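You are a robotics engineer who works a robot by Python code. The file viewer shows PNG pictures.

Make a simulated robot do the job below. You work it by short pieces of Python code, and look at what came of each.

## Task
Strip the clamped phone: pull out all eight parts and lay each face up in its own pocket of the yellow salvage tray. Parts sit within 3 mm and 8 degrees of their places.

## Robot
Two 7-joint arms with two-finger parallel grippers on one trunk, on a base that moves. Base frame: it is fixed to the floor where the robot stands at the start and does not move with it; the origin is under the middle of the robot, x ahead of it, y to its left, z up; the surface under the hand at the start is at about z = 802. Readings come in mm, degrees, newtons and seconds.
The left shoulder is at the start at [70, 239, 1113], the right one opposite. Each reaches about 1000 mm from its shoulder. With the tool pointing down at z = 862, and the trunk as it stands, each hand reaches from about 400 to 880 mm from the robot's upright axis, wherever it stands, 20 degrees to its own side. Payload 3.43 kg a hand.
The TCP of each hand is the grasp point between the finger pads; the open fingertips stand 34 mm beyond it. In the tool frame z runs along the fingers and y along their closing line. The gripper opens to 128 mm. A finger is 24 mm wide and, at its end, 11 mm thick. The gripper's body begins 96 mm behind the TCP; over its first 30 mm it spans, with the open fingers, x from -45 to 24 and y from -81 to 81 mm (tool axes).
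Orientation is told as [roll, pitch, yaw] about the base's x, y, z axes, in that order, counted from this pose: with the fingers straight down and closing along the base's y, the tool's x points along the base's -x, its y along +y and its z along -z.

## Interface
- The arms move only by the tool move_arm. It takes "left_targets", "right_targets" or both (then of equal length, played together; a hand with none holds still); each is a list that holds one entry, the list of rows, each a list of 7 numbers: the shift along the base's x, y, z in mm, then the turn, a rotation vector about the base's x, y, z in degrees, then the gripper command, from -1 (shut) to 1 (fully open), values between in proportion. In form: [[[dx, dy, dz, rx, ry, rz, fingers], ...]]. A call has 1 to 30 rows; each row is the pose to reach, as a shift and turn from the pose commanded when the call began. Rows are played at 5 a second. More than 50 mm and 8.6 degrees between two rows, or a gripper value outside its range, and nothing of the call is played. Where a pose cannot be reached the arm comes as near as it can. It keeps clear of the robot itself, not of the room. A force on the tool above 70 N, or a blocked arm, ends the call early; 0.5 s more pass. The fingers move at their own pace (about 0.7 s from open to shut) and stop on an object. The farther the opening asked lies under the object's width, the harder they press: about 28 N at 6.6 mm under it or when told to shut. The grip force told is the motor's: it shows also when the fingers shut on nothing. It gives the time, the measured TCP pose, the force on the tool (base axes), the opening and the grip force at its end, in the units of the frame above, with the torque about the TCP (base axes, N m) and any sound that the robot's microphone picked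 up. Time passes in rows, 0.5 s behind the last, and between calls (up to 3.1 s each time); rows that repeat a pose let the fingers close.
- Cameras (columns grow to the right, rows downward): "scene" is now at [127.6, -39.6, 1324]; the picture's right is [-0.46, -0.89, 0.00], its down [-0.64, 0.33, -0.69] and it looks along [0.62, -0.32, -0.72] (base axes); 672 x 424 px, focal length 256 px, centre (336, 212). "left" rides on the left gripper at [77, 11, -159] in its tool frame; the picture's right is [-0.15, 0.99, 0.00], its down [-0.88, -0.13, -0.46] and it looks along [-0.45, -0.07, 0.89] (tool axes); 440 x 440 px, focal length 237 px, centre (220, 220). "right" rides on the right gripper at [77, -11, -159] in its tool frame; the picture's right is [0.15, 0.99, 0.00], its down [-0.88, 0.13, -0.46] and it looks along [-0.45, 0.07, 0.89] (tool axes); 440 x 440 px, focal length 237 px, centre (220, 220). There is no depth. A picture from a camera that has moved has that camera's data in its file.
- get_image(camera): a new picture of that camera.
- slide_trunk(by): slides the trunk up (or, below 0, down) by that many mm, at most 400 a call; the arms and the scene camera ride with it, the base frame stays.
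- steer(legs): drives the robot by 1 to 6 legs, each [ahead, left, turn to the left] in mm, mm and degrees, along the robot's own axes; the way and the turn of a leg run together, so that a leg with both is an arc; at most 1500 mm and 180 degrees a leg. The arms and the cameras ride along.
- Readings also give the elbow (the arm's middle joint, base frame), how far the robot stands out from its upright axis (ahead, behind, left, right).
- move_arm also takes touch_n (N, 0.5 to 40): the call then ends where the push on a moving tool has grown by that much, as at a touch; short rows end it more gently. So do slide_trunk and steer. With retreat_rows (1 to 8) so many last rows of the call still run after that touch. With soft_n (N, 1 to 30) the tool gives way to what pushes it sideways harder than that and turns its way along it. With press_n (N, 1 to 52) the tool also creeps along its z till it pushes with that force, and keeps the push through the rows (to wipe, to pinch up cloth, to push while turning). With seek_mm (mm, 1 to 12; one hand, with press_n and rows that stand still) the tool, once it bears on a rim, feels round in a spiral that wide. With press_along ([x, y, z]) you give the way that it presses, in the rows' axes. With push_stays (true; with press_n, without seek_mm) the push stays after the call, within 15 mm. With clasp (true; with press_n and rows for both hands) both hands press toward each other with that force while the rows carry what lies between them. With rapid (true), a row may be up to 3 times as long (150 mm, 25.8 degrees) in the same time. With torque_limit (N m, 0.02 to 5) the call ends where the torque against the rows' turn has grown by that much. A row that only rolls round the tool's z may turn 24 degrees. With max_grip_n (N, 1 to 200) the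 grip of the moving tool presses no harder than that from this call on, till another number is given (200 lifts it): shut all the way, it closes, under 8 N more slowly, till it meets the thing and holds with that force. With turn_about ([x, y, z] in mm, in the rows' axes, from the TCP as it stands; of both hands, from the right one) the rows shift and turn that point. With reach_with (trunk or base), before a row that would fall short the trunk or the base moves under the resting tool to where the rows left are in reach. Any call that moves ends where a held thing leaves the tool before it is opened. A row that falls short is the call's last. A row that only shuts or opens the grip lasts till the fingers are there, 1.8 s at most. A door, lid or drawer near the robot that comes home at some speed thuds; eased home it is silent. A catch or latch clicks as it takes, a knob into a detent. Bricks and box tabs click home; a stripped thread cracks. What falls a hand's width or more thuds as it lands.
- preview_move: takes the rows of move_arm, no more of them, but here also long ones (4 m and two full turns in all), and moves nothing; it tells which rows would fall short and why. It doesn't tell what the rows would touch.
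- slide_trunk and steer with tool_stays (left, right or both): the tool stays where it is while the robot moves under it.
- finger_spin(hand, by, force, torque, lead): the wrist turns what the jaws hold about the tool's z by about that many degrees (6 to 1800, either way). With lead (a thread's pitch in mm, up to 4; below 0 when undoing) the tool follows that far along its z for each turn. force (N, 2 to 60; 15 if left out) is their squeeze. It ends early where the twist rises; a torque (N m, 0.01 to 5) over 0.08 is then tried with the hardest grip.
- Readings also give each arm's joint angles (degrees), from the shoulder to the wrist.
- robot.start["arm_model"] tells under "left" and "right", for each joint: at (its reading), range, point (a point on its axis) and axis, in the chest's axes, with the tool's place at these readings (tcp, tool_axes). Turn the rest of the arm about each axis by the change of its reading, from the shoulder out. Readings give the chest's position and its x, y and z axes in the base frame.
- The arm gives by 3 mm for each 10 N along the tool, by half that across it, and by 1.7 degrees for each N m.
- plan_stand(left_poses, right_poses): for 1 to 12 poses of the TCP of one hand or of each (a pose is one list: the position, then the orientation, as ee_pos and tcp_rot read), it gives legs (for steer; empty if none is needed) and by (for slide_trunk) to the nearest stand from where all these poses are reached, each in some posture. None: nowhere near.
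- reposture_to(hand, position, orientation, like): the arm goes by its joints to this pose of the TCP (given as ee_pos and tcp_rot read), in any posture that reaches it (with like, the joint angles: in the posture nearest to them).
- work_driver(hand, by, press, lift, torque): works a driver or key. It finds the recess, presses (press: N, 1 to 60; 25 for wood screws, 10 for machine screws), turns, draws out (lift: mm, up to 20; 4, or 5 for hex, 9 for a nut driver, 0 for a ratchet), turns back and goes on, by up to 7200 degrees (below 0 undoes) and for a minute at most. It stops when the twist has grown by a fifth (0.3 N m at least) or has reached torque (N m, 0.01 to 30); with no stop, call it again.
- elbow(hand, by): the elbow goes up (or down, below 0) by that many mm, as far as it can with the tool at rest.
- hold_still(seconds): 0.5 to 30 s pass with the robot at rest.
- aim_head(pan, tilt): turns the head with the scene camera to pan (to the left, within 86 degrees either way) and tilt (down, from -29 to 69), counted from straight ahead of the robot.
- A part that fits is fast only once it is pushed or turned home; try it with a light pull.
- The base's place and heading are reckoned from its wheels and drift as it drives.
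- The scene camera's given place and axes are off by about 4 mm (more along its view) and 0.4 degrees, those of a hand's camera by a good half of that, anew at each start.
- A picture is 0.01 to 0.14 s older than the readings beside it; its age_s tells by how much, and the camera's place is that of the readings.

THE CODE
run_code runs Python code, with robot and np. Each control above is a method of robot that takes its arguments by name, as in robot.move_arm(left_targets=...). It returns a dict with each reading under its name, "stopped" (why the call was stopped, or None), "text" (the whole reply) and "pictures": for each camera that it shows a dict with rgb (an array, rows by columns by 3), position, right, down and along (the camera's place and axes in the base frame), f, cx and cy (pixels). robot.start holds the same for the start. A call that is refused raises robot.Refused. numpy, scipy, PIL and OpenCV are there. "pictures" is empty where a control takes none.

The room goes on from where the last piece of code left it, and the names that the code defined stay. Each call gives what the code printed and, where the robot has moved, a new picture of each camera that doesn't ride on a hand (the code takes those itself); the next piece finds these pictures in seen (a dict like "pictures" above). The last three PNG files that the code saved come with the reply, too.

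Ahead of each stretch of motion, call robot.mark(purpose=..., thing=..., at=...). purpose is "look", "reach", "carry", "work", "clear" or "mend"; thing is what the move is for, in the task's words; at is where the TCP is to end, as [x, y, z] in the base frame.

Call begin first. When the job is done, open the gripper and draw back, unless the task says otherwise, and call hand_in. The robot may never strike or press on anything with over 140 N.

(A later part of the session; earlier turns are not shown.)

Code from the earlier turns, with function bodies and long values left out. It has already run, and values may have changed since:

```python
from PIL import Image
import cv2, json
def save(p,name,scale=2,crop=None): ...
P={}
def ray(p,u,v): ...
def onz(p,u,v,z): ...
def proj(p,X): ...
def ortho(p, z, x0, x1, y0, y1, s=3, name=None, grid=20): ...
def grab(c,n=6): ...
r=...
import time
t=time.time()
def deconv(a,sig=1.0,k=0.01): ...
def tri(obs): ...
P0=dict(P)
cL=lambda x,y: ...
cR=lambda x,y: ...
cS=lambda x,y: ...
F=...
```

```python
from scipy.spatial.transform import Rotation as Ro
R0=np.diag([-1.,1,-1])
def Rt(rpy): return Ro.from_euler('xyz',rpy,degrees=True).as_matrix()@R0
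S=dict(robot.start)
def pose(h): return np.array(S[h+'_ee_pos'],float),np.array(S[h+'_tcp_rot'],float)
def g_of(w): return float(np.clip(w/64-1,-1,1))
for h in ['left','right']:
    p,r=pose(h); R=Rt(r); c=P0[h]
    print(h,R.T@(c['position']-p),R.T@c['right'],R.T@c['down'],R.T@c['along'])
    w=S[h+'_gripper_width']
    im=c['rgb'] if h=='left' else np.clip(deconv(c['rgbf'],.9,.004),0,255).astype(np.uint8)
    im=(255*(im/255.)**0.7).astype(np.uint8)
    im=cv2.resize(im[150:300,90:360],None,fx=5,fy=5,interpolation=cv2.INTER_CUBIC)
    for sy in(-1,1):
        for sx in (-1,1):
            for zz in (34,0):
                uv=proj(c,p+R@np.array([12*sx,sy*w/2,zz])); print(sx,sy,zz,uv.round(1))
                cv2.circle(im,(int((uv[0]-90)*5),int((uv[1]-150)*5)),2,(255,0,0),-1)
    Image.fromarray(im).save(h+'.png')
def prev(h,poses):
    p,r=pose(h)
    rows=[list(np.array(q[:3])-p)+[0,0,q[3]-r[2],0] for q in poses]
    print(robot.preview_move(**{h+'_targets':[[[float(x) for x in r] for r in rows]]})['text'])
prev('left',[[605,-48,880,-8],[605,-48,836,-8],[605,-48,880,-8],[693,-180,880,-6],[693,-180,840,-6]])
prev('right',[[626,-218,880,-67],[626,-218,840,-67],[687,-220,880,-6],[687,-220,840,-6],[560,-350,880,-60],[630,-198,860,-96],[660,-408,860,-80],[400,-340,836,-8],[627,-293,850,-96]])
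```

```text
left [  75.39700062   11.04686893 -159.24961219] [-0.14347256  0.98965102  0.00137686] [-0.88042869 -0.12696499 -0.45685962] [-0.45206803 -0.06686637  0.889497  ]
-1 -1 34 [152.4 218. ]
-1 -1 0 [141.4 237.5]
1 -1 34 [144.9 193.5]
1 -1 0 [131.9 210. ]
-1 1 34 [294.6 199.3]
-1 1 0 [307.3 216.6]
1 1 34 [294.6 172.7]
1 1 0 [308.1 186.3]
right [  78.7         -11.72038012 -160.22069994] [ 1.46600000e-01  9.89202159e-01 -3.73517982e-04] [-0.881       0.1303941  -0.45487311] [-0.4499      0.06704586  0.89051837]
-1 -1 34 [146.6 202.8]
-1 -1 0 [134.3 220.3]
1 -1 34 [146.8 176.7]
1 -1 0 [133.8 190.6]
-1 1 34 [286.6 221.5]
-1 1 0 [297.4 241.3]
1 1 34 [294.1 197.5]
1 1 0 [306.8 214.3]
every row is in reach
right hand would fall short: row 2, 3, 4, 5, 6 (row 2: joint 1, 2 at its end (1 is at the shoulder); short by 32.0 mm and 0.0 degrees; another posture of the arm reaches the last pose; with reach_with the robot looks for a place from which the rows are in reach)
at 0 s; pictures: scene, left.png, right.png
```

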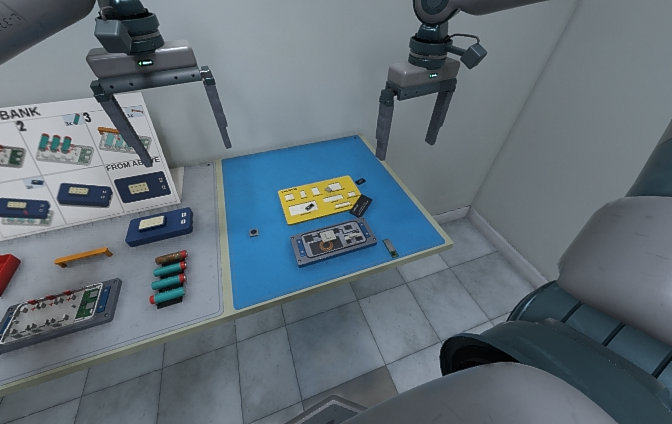

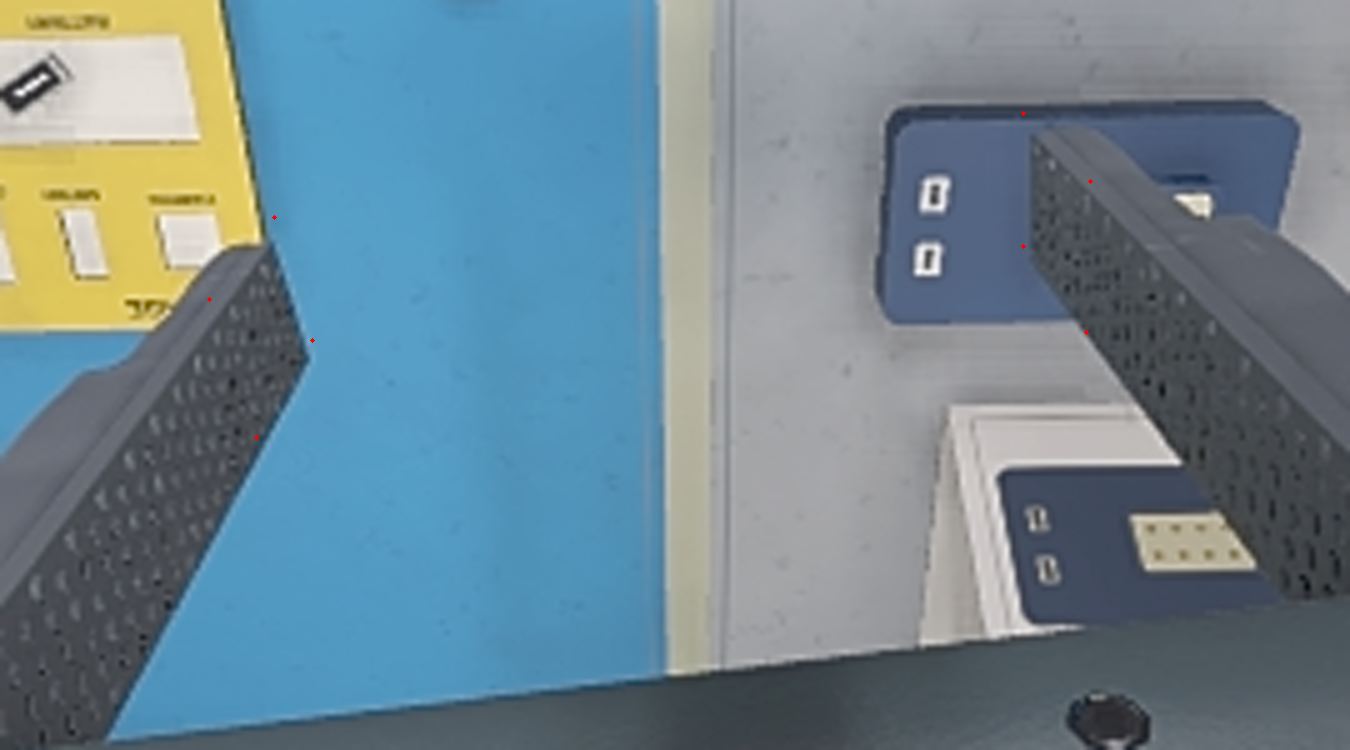

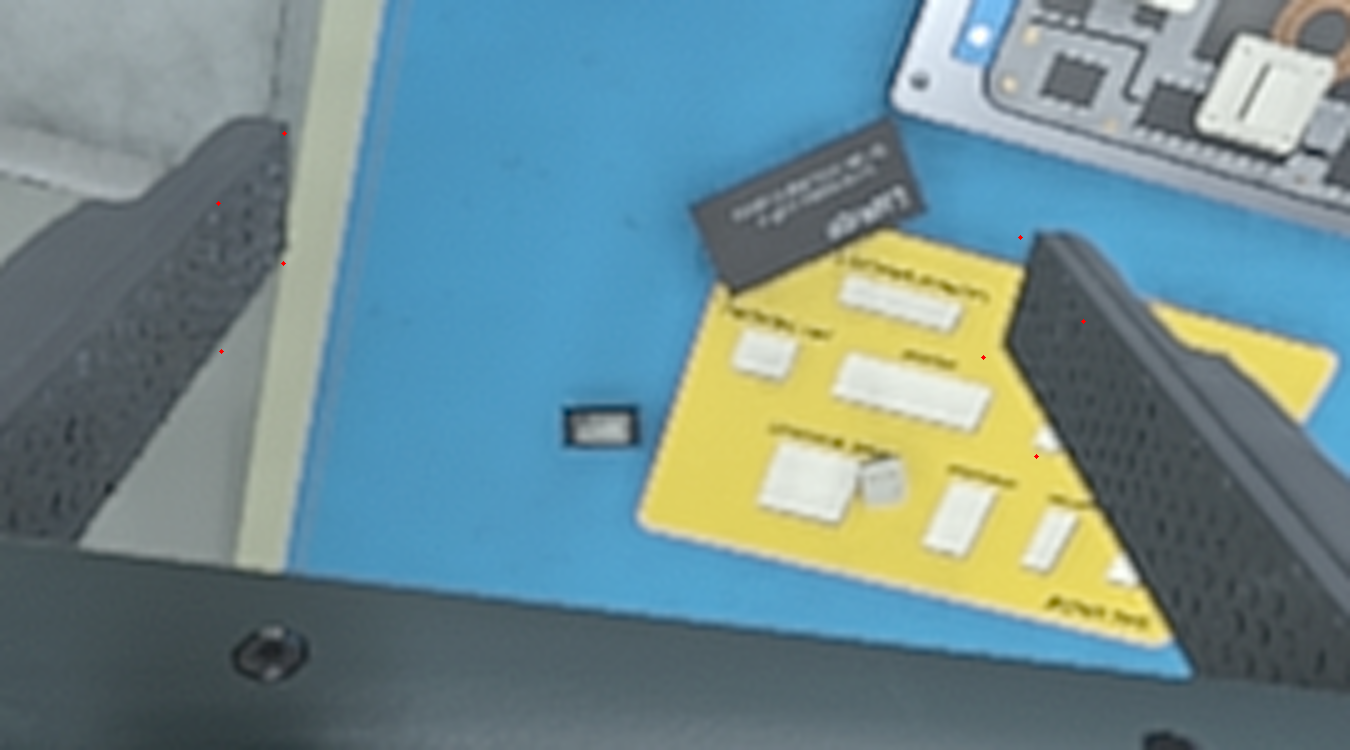

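```python
from scipy.spatial.transform import Slerp
LOG=[]
def upd(r):
    for k,v in r.items():
        if k not in('pictures','text'): S[k]=v
    LOG.append({k:v for k,v in r.items() if k!='pictures'})
def show(h,r):
    print('t',r.get('t'),'stopped',r['stopped'],'pos',r[h+'_ee_pos'],'rot',r[h+'_tcp_rot'],'F',r[h+'_ft_force'],'T',r[h+'_wrist_torque'],'w',r[h+'_gripper_width'],'gf',r[h+'_gripper_force'],'q',r.get(h+'_joint angles'))
    known=('t:','left_','right_','trunk travel','robot x','stands out','chest ','head pan')
    for l in r['text'].split('\n'):
        if not l.startswith(known) or 'mean' in l: print('  >>',l)
def smooth(s): return s*s*(3-2*s)
def path_rows(h,goal,rpy,w1,w0=None,via=None,vmax=40,wmax=8,nmin=3,rot_win=(0,1),w_win=(0,1),start=None):
    p,r=pose(h) if start is None else start
    if w0 is None: w0=w1
    ctrl=np.array([p]+[np.array(v,float) for v in (via or [])]+[np.array(goal,float)])
    def bez(s):
        c=ctrl.copy()
        while len(c)>1: c=c[:-1]*(1-s)+c[1:]*s
        return c[0]
    rv=Ro.from_matrix(Rt(rpy)@Rt(r).T).as_rotvec(degrees=True)
    win=lambda t,w: float(np.clip((t-w[0])/(w[1]-w[0]),0,1))
    def trap(t,a=0.25):
        v=1/(1-a)
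        return v*t*t/(2*a) if t<a else (1-v*(1-t)**2/(2*a) if t>1-a else v*(t-a/2))
    for n in range(nmin,31):
        rows=[]
        for i in range(1,n+1):
            t=i/n
            rows.append(list(bez(trap(t))-p)+list(rv*trap(win(t,rot_win)))+[g_of(w0+(w1-w0)*win(t,w_win))])
        A=np.vstack([np.zeros(7),rows]); d=np.diff(A,axis=0)
        if np.linalg.norm(d[:,:3],axis=1).max()<=vmax and np.linalg.norm(d[:,3:6],axis=1).max()<=wmax: break
    return [[float(x) for x in r] for r in rows]
def play(h,rows,**kw):
    r=robot.move_arm(**{h+'_targets':[rows]},**kw); upd(r); show(h,r); return r
V={}
def snap(h,name,n=None):
    p,_=grab(h,n or {'left':8,'right':24,'scene':3}[h])
    if h=='right':
        p['rgbf']=deconv(p['rgbf'],.9,.005); p['rgb']=np.clip(p['rgbf'],0,255).astype(np.uint8)
    p['h']=h
    if h!='scene':
        p['ee'],p['rpy']=pose(h); p['w']=S[h+'_gripper_width']
        R=Rt(p['rpy']); print(name,'cam in tool',(R.T@(p['position']-p['ee'])).round(2),(R.T@p['along']).round(4),(R.T@p['right']).round(4))
    V[name]=p; return p
for h in ['left','right']:
    p=dict(P[h]); p['h']=h; p['ee'],p['rpy']=pose(h); p['w']=S[h+'_gripper_width']
    if h=='right': p['rgbf']=deconv(p['rgbf'],.9,.005); p['rgb']=np.clip(p['rgbf'],0,255).astype(np.uint8)
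    V[h[0].upper()+'0']=p
V['S0']=dict(P['scene'],h='scene')
robot.mark(purpose='reach',thing='camera',at=[604,-49,837])
r=play('left',path_rows('left',[604,-49,872],[0,0,-8],42,128,via=[[606,-45,960]],w_win=(0,.8)))
p=snap('left','L1'); save(p,'l.png',2.5)
print(r['pictures'].keys())
```

```text
t 3.6 stopped None pos [602.4, -47.6, 873.6] rot [-0.2, -0.2, -8.0] F [-0.1, 1.2, -0.2] T [0.0, 0.02, -0.01] w 41.1 gf 0.0 q [90.9, 9.6, -91.4, 88.2, -89.4, 88.5, -109.5]
  >> left joints allow a turn about the tool's z of: [60.0, -280.0]
L1 cam in tool [  77.1    11.66 -158.11] [-0.4506 -0.0651  0.8904] [-1.440e-01  9.896e-01 -6.000e-04]
dict_keys([])
at 4 s; pictures: scene, l.png
```

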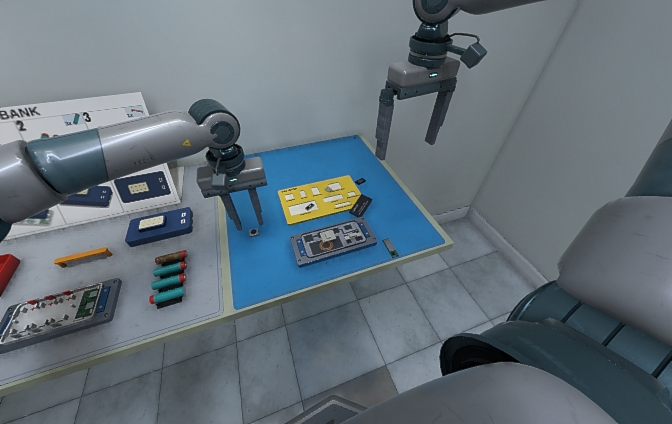

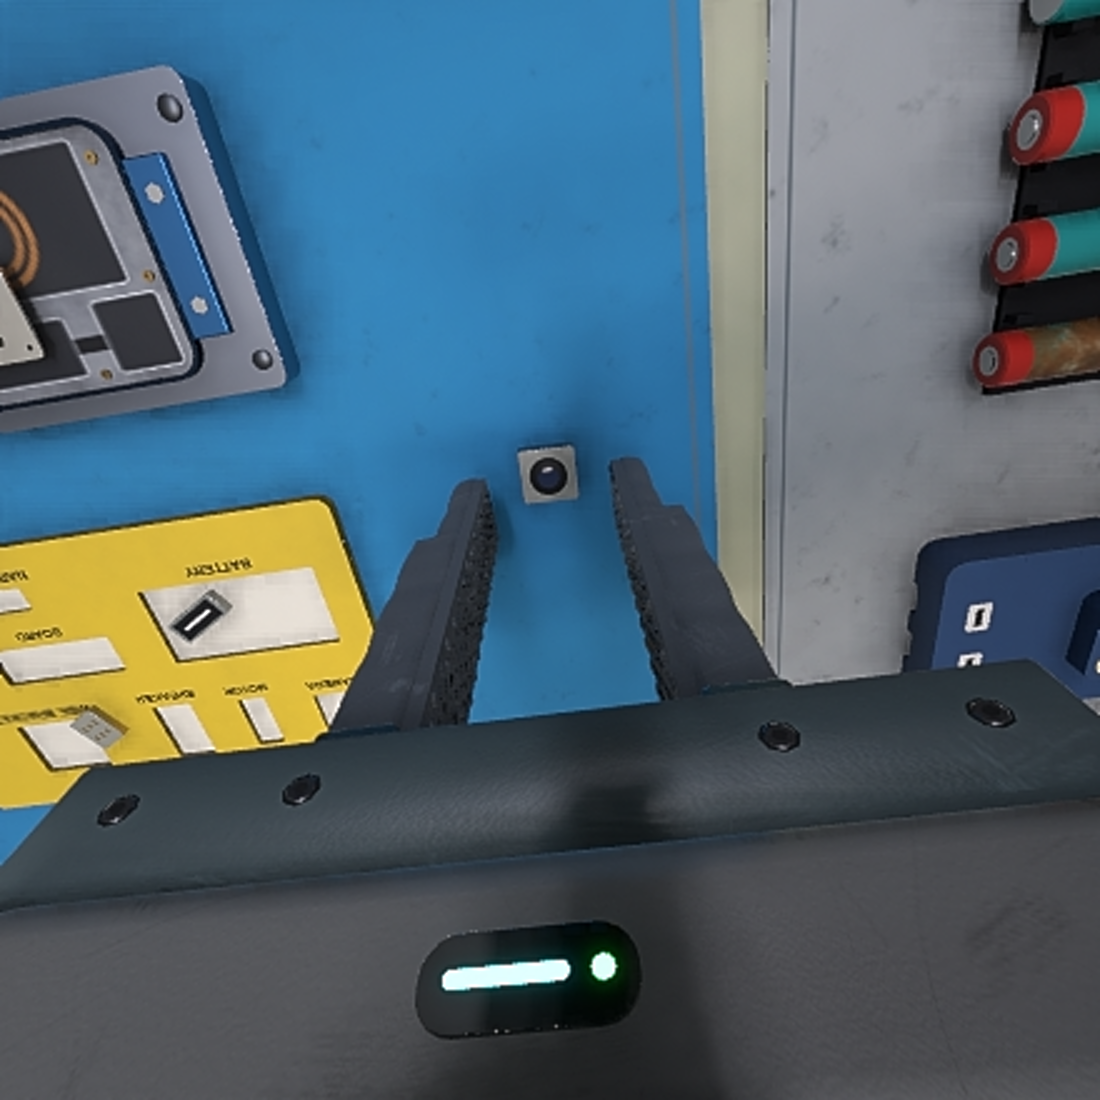

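```python
def mount(h):
    a=np.radians(8.35)*(1 if h=='left' else -1); t=np.radians(27.07)
    Rz=Ro.from_euler('z',a).as_matrix()
    M=Rz@np.array([[0,1,0],[-np.cos(t),0,-np.sin(t)],[-np.sin(t),0,np.cos(t)]]).T
    return M,np.array([77,11.3*np.sign(a),-159.3])
def tcp_from_cam(p):
    M,c=mount(p['h']); C=np.stack([p['right'],p['down'],p['along']],1)
    U,_,W=np.linalg.svd(C); C=U@W
    R=C@M.T
    return p['position']-R@c,Ro.from_matrix(R@R0).as_euler('xyz',degrees=True)
for k in ['L0','L1','R0']:
    a,b=tcp_from_cam(V[k]); print(k,a.round(2),b.round(2),V[k]['ee'],V[k]['rpy'])
print([robot.get_image(camera='left')['pictures']['left']['position'] for i in range(3)])
p=V['L1']
q=dict(p); q['rgb']=(255*(p['rgb']/255.)**0.7).astype(np.uint8)
save(q,'a.png',12,(175,165,270,235))
ortho(p,808,580,630,-75,-25,16,'b.png',5);
save(p,'c.png',7,(0,190,160,330))
```

```text
L0 [ 625.82   11.91 1085.41] [ 0.   -0.01  0.  ] [ 623.9   12.3 1085.3] [ 0.1  0.1 -0.1]
L1 [602.43 -47.07 872.43] [-0.17 -0.22 -7.93] [602.4 -47.6 873.6] [-0.2 -0.2 -8. ]
R0 [ 497.74 -414.06 1046.5 ] [0.12 0.02 0.08] [ 499.5 -413.8 1045.6] [0.1 0.  0. ]
[array([ 527.2,  -24.7, 1031.4]), array([ 527.2,  -24.7, 1031.4]), array([ 527.2,  -24.7, 1031.4])]
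at 4 s; pictures: a.png, b.png, c.png
```

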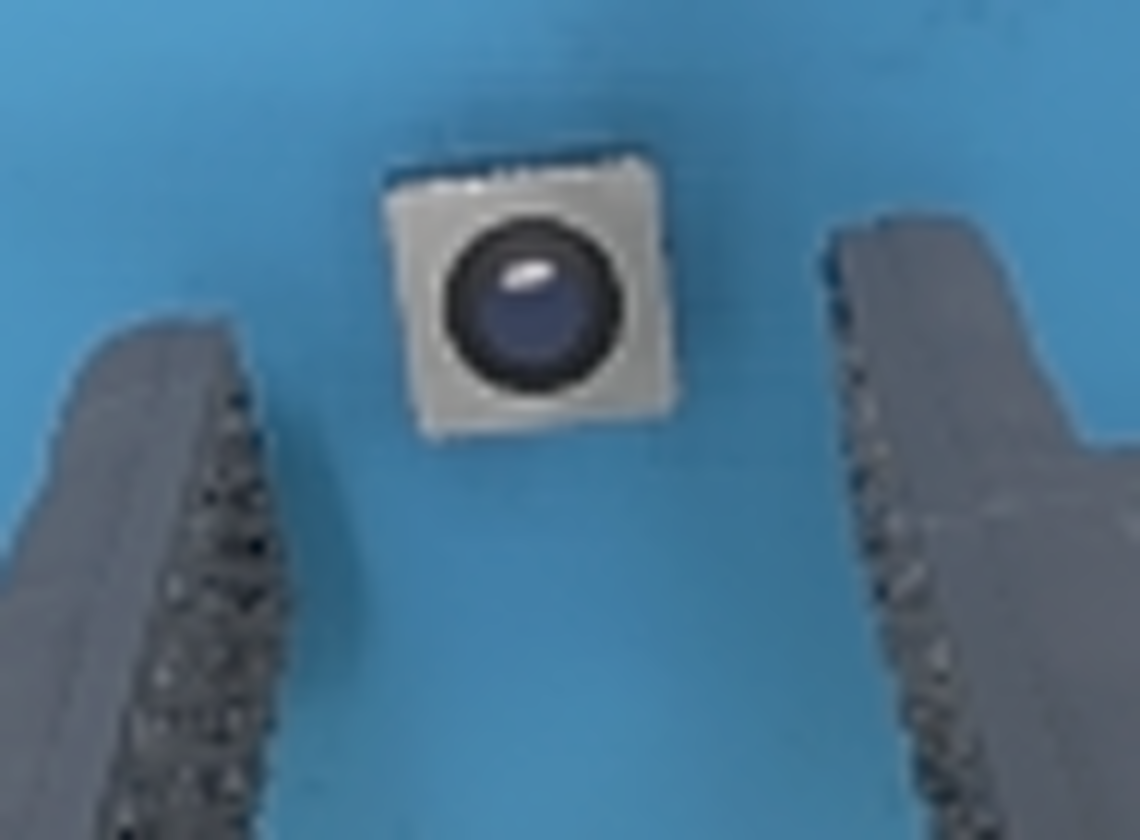

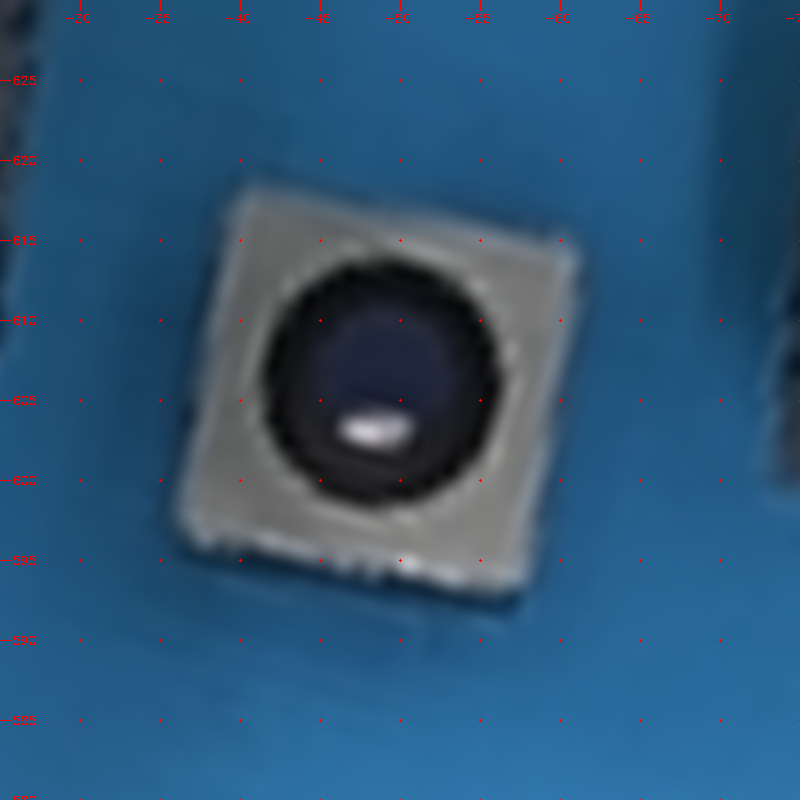

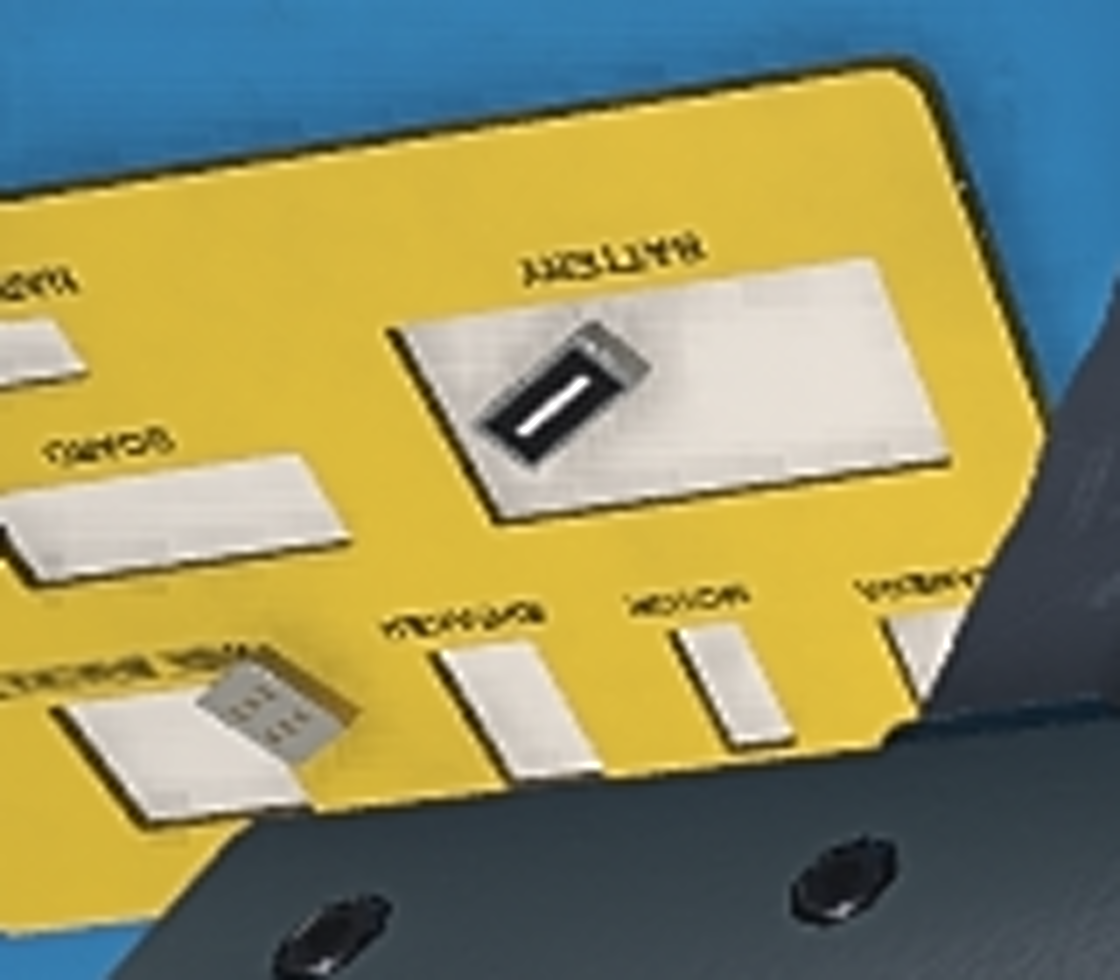

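```python
CAL={'left':dict(c=np.array([78.,9.5,-159.3]),rv=np.zeros(3)),'right':dict(c=np.array([76.5,-13.3,-159.3]),rv=np.zeros(3))}
def cal(p):
    if p['h']=='scene': return p
    a,b=tcp_from_cam(p); q=dict(p)
    db=(b-p['rpy']+180)%360-180
    T=p.get('T',(a+p['ee'])/2); rpy=p.get('RPY',p['rpy']+db/2); R=Rt(rpy)
    M,_=mount(p['h']); K=CAL[p['h']]; C=R@Ro.from_rotvec(K['rv'],degrees=True).as_matrix()@M
    q.update(position=T+R@K['c'],right=C[:,0],down=C[:,1],along=C[:,2],tcp=T,tcp_rpy=rpy,R=R)
    return q
p=V['L1']; q=cal(p)
uv=proj(p,[606.2,-48.7,808]); X=onz(q,*uv,808); print(X,q['tcp'])
d=X-q['tcp']
def descend_rows(dxy,dyaw,dz_fast,dz_slow,w,drp=(0,0),step=5,slow=1.0):
    n=max(2,int(np.ceil(dz_fast/step))); rows=[]
    for i in range(1,n+1):
        s=smooth(min(1,i/max(1,(n*0.7))))
        rows.append([dxy[0]*s,dxy[1]*s,-dz_fast*i/n,drp[0]*s,drp[1]*s,dyaw*s,g_of(w)])
    m=int(np.ceil(dz_slow/slow))
    for i in range(1,m+1):
        rows.append([dxy[0],dxy[1],-dz_fast-dz_slow*i/m,drp[0],drp[1],dyaw,g_of(w)])
    return [[float(x) for x in r] for r in rows]
r=play('left',descend_rows(d[:2],-3,31,9,36,drp=(0.1,0.1)),touch_n=2.5)
print(r['text'])
p=snap('left','L2'); save(p,'l.png',2.5)
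q=dict(p); q['rgb']=(255*(p['rgb']/255.)**0.7).astype(np.uint8)
save(q,'a.png',12,(175,165,270,235)); print(tcp_from_cam(p))
```

```text
[605.13948602 -50.6960618  808.        ] [602.41600799 -47.33443213 873.01264616]
t 7.4 stopped stopped in row 16 (left hand): the force on the tool changed by as much as was asked; the commanded pose now lies on the row's line, as far along as the tool got pos [605.9, -52.8, 835.5] rot [0.0, 0.1, -11.0] F [-0.1, 0.6, 1.4] T [0.01, -0.02, -0.03] w 35.7 gf 0.0 q [88.0, 8.5, -93.1, 86.0, -91.8, 86.4, -113.3]
  >> left joints allow a turn about the tool's z of: [50.0, -280.0]
  >> stopped in row 16 (left hand): the force on the tool changed by as much as was asked; the commanded pose now lies on the row's line, as far along as the tool got
t: 7.4
left_ee_pos: [605.9, -52.8, 835.5]
left_tcp_rot: [0.0, 0.1, -11.0]
left_ft_force: [-0.1, 0.6, 1.4]
left_wrist_torque: [0.01, -0.02, -0.03]
left_gripper_width: 35.7
left_gripper_force: 0.0
left_joint angles: [88.0, 8.5, -93.1, 86.0, -91.8, 86.4, -113.3]
left_elbow: [497.4, 271.4, 1096.1]
right_ee_pos: [499.7, -413.5, 1045.7]
right_tcp_rot: [0.1, 0.0, 0.0]
right_ft_force: [-0.3, -0.1, -0.4]
right_wrist_torque: [-0.01, 0.01, 0.02]
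right_gripper_width: 127.8
right_gripper_force: 0.0
right_joint angles: [-22.3, 128.5, 23.6, 111.7, 122.2, -74.4, 32.6]
right_elbow: [202.9, -564.5, 1360.0]
left joints allow a turn about the tool's z of: [50.0, -280.0]
trunk travel left (down, up): [-593.0, 347.0]
robot x, y, heading: [1.0, -2.4, -0.0]
stands out: [653.0, 299.0, 334.0, 657.0]
chest position: [4.1, -1.6, 1113.3]
chest axes: [[1.0, 0.0001, -0.0039], [-0.0001, 1.0, 0.0016], [0.0039, -0.0016, 1.0]]
head pan, tilt: [-27.5, 45.8]
stopped in row 16 (left hand): the force on the tool changed by as much as was asked; the commanded pose now lies on the row's line, as far along as the tool got
L2 cam in tool [  78.02   11.58 -159.86] [-0.4511 -0.066   0.89  ] [-1.451e-01  9.894e-01 -2.000e-04]
(array([605.11192627, -52.3515715 , 836.1406638 ]), array([ 3.16917785e-04,  4.41407980e-02, -1.09931052e+01]))
at 7 s; pictures: scene, l.png, a.png
```

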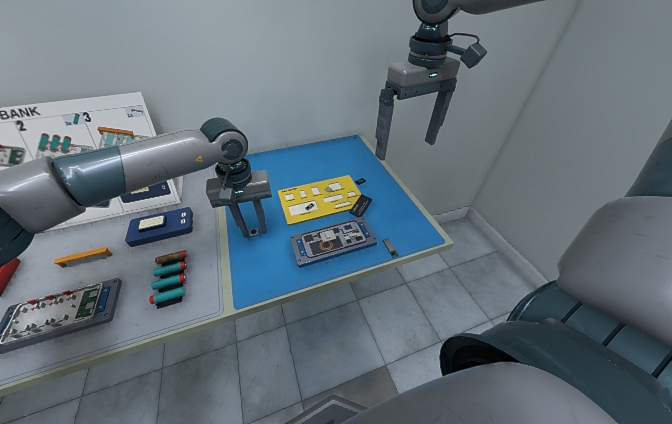

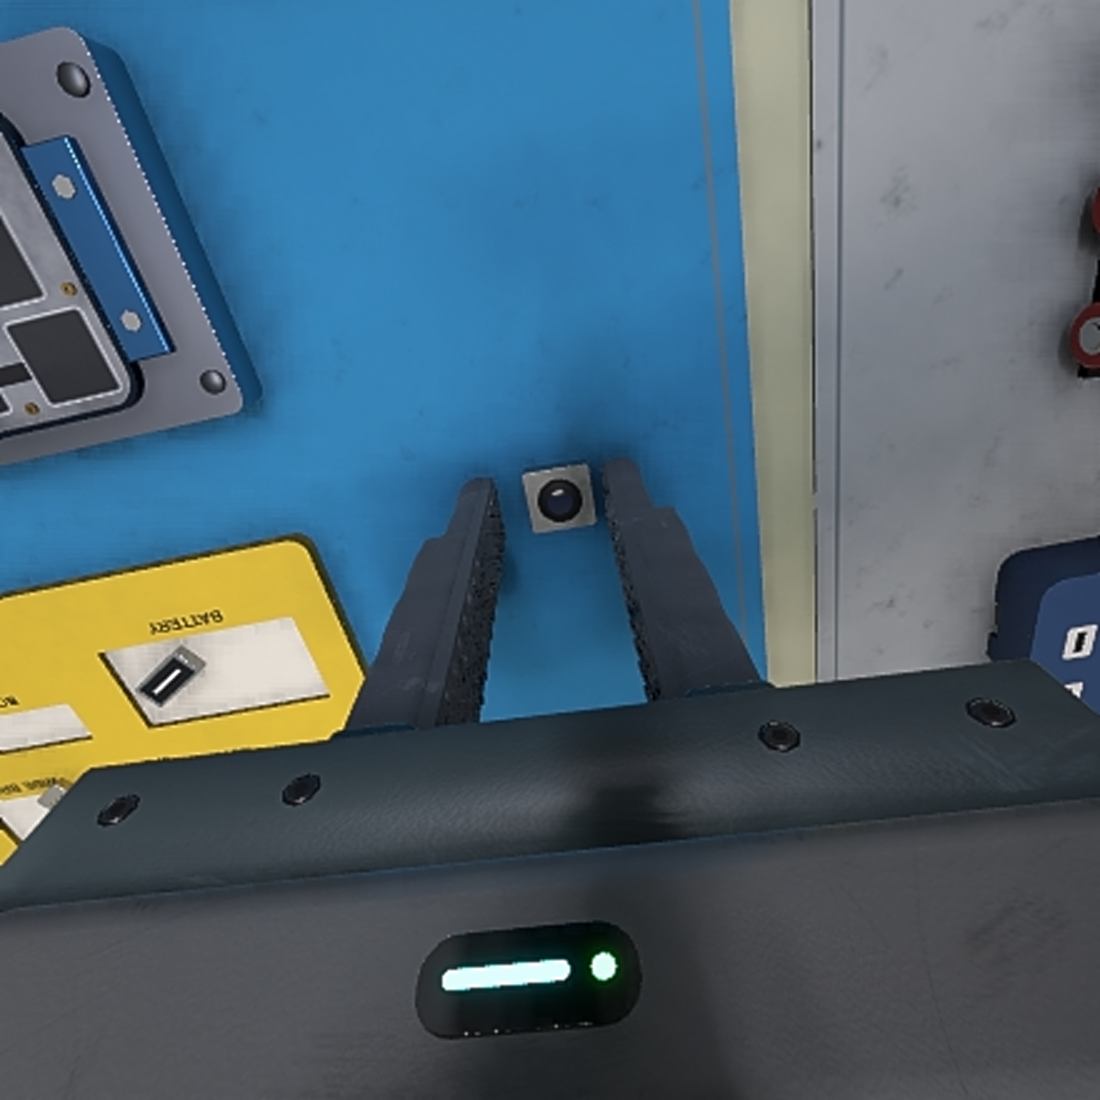

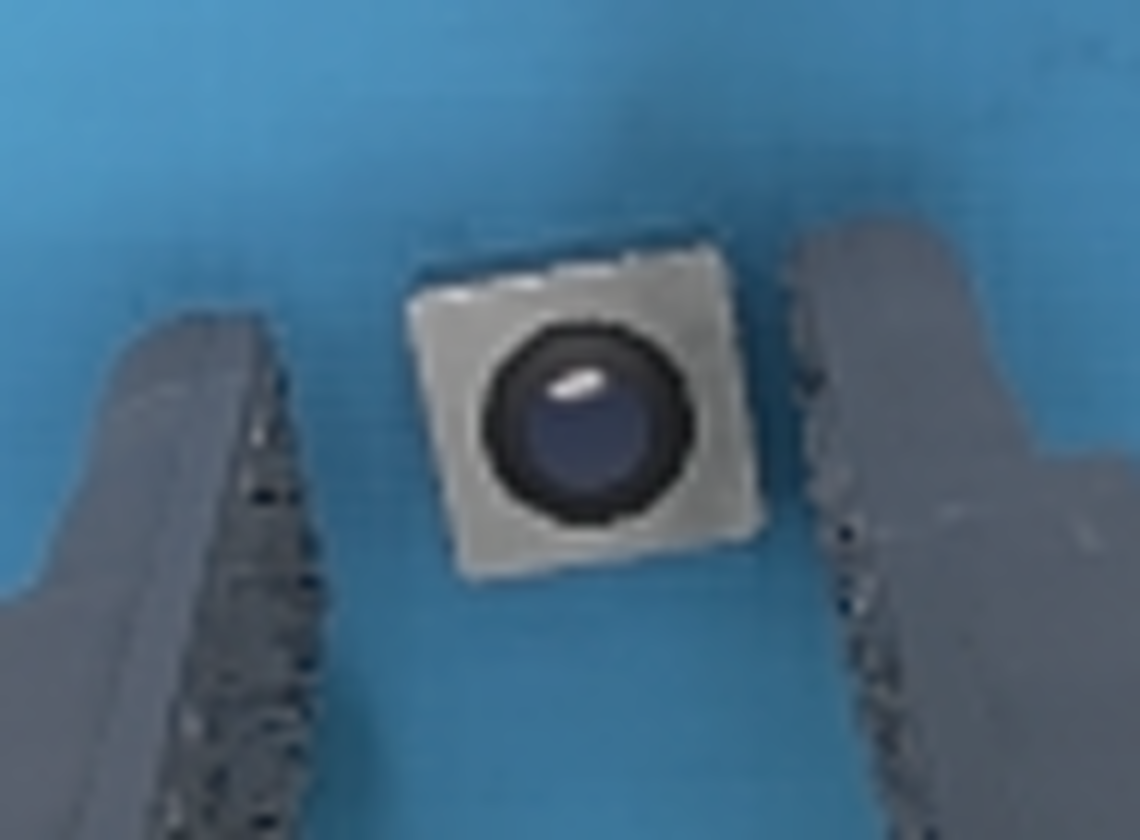

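```python
robot.mark(purpose='reach',thing='camera',at=[606,-50.5,837.5])
r=play('left',[[0.3,1.6,1.8,0,0,0,g_of(30)],[0.3,1.6,1.8,0,0,0,-1],[0.3,1.6,1.8,0,0,0,-1]],max_grip_n=15)
p=snap('left','L3')
def gam(p,g=.7):
    q=dict(p); q['rgb']=(255*(p['rgb']/255.)**g).astype(np.uint8); return q
save(gam(p),'a.png',12,(175,165,270,235)); print(tcp_from_cam(p))
ortho(cal(V['L1']),806,570,730,-300,-130,6,'b.png',10);
ortho(cal(V['L0']),806,570,730,-300,-130,6,'c.png',10);
```

```text
t 8.7 stopped None pos [607.2, -50.6, 839.2] rot [0.0, 0.4, -11.0] F [-0.6, 0.5, -0.1] T [-0.01, -0.02, 0.01] w 21.4 gf 12.8 q [88.3, 8.6, -93.0, 86.0, -91.5, 86.7, -113.4]
  >> left_mean force: [0.36, 0.13, 0.13]
  >> right_mean force: [-0.11, -0.07, -0.19]
  >> left joints allow a turn about the tool's z of: [50.0, -280.0]
L3 cam in tool [  78.99   10.74 -158.55] [-0.4525 -0.0644  0.8895] [-0.1452  0.9894 -0.0022]
(array([605.59661728, -50.55851291, 838.64168254]), array([  0.10728441,   0.25223749, -11.0004954 ]))
at 9 s; pictures: scene, a.png, b.png, c.png
```

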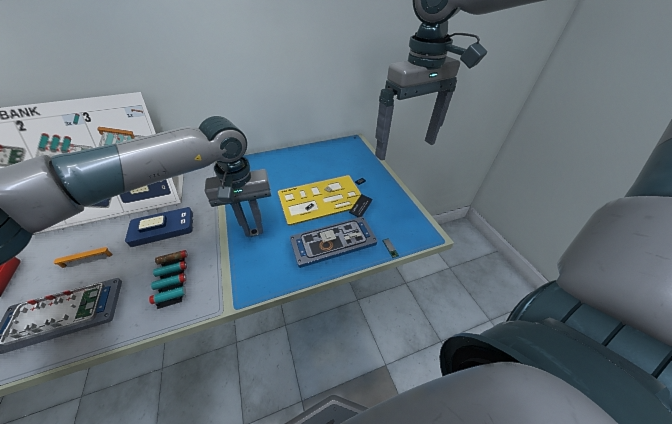

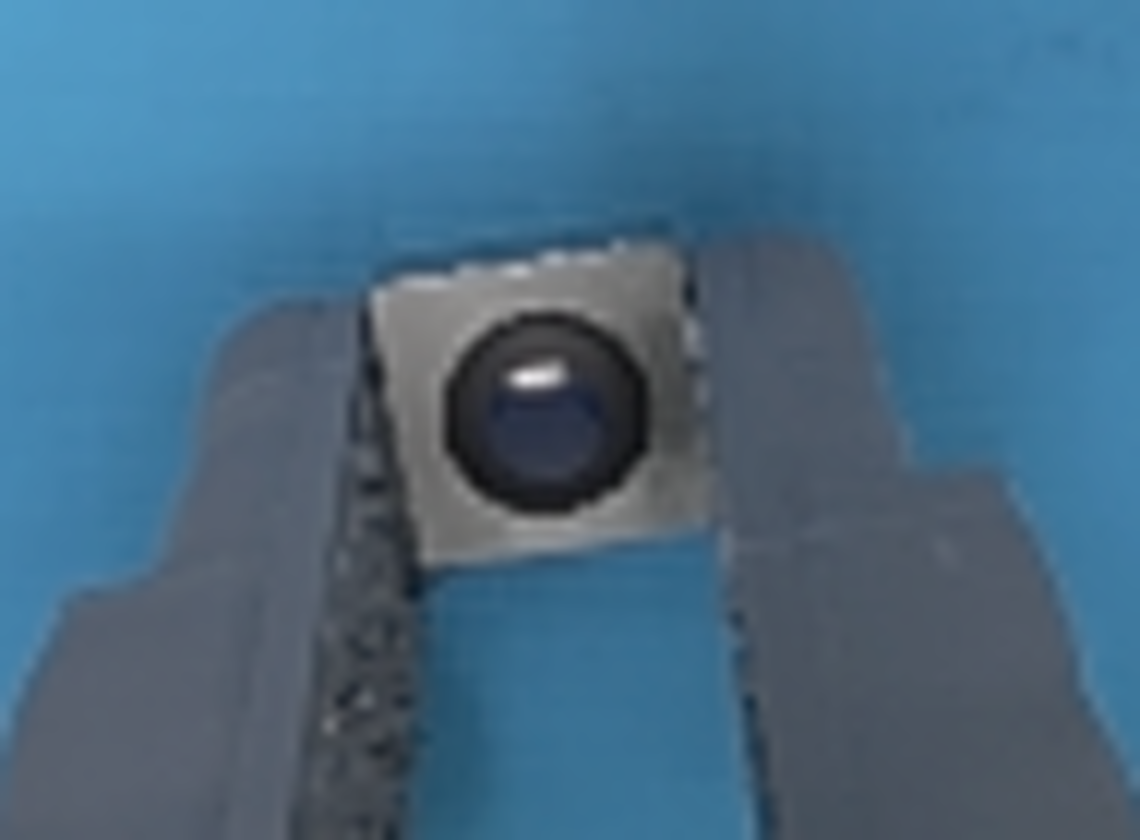

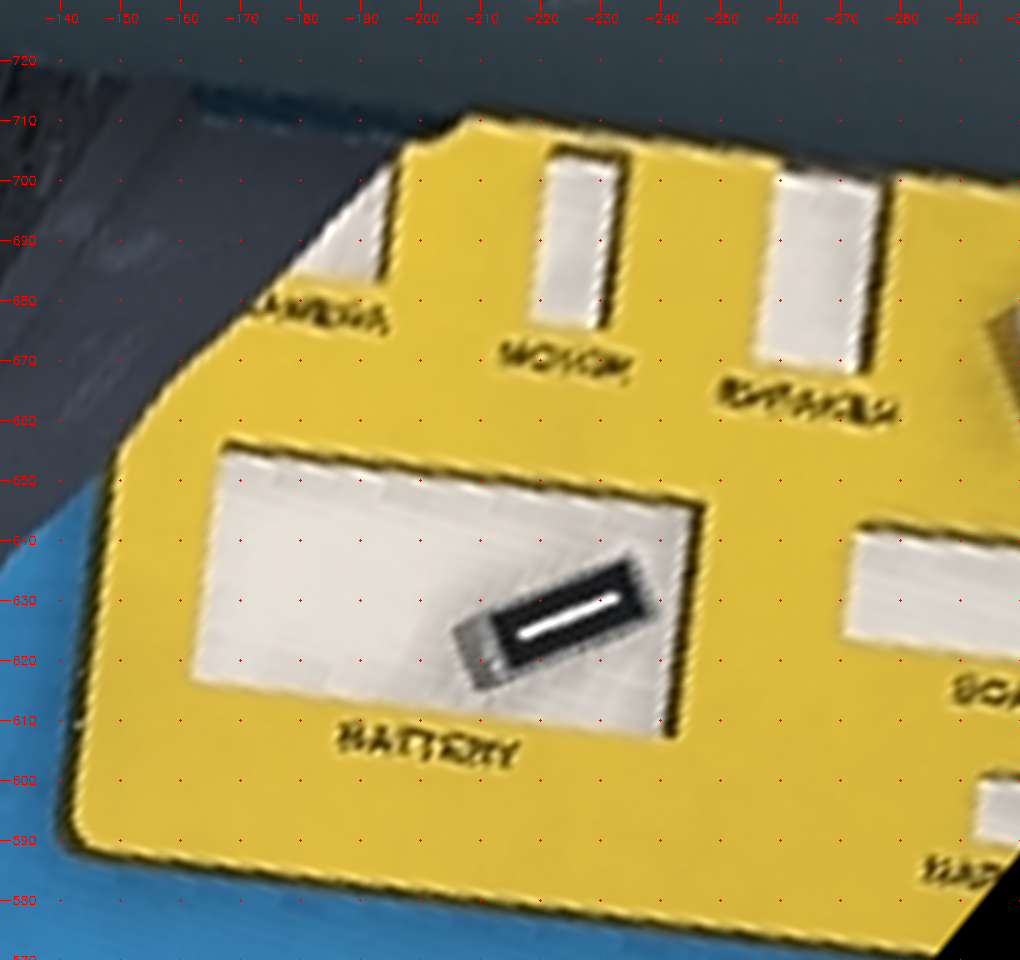

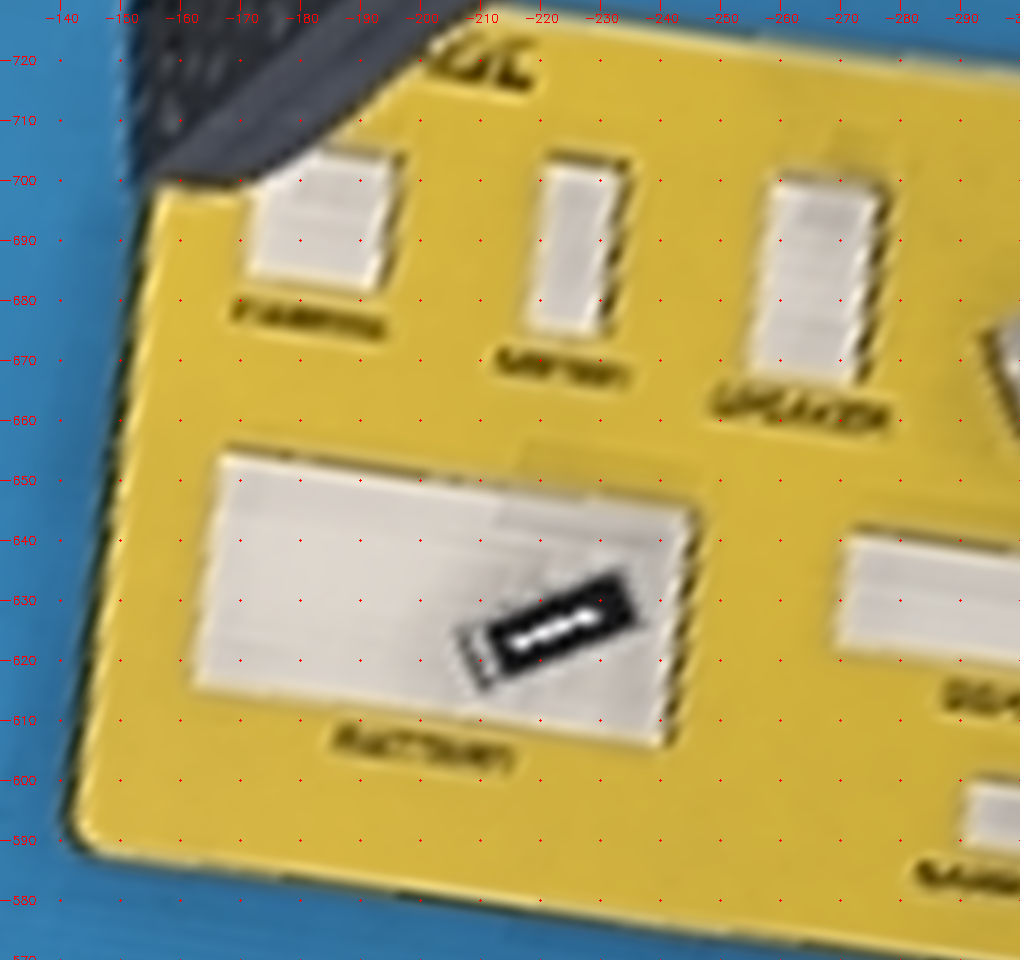

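```python
CMD={'left':(np.array([606.6,-50.7,838.6]),np.array([0,0.1,-11.]))}
def go(h,goal,rpy,w1,w0=None,kw=None,**k):
    rows=path_rows(h,goal,rpy,w1,w0,start=CMD[h],**k)
    r=play(h,rows,**(kw or {}))
    CMD[h]=(np.array(goal,float),np.array(rpy,float))
    return r
robot.mark(purpose='carry',thing='camera',at=[692.5,-181.5,841])
r=go('left',[692.5,-181.5,868],[0,0,-6.5],0,via=[[606.6,-50.7,890],[692.5,-181.5,900]],vmax=30,rot_win=(.2,1))
p=snap('left','L4'); print(tcp_from_cam(p))
save(p,'l.png',2.5)
save(gam(p),'a.png',12,(175,155,270,235))
ortho(cal(p),807,560,740,-400,-130,5,'b.png',10);
```

```text
t 11.7 stopped None pos [692.9, -179.9, 867.5] rot [0.0, 0.2, -6.3] F [0.2, 0.3, -0.6] T [-0.03, -0.01, 0.03] w 21.4 gf 13.1 q [89.9, -17.7, -91.3, 37.0, -89.1, 89.0, -131.7]
  >> left joints allow a turn about the tool's z of: [40.0, -300.0]
L4 cam in tool [  76.43   11.14 -158.63] [-0.4524 -0.066   0.8894] [-0.1483  0.9888 -0.002 ]
(array([ 693.81197473, -180.13456269,  867.00785715]), array([ 0.09537093,  0.05478602, -6.47808675]))
at 12 s; pictures: scene, l.png, a.png, b.png
```

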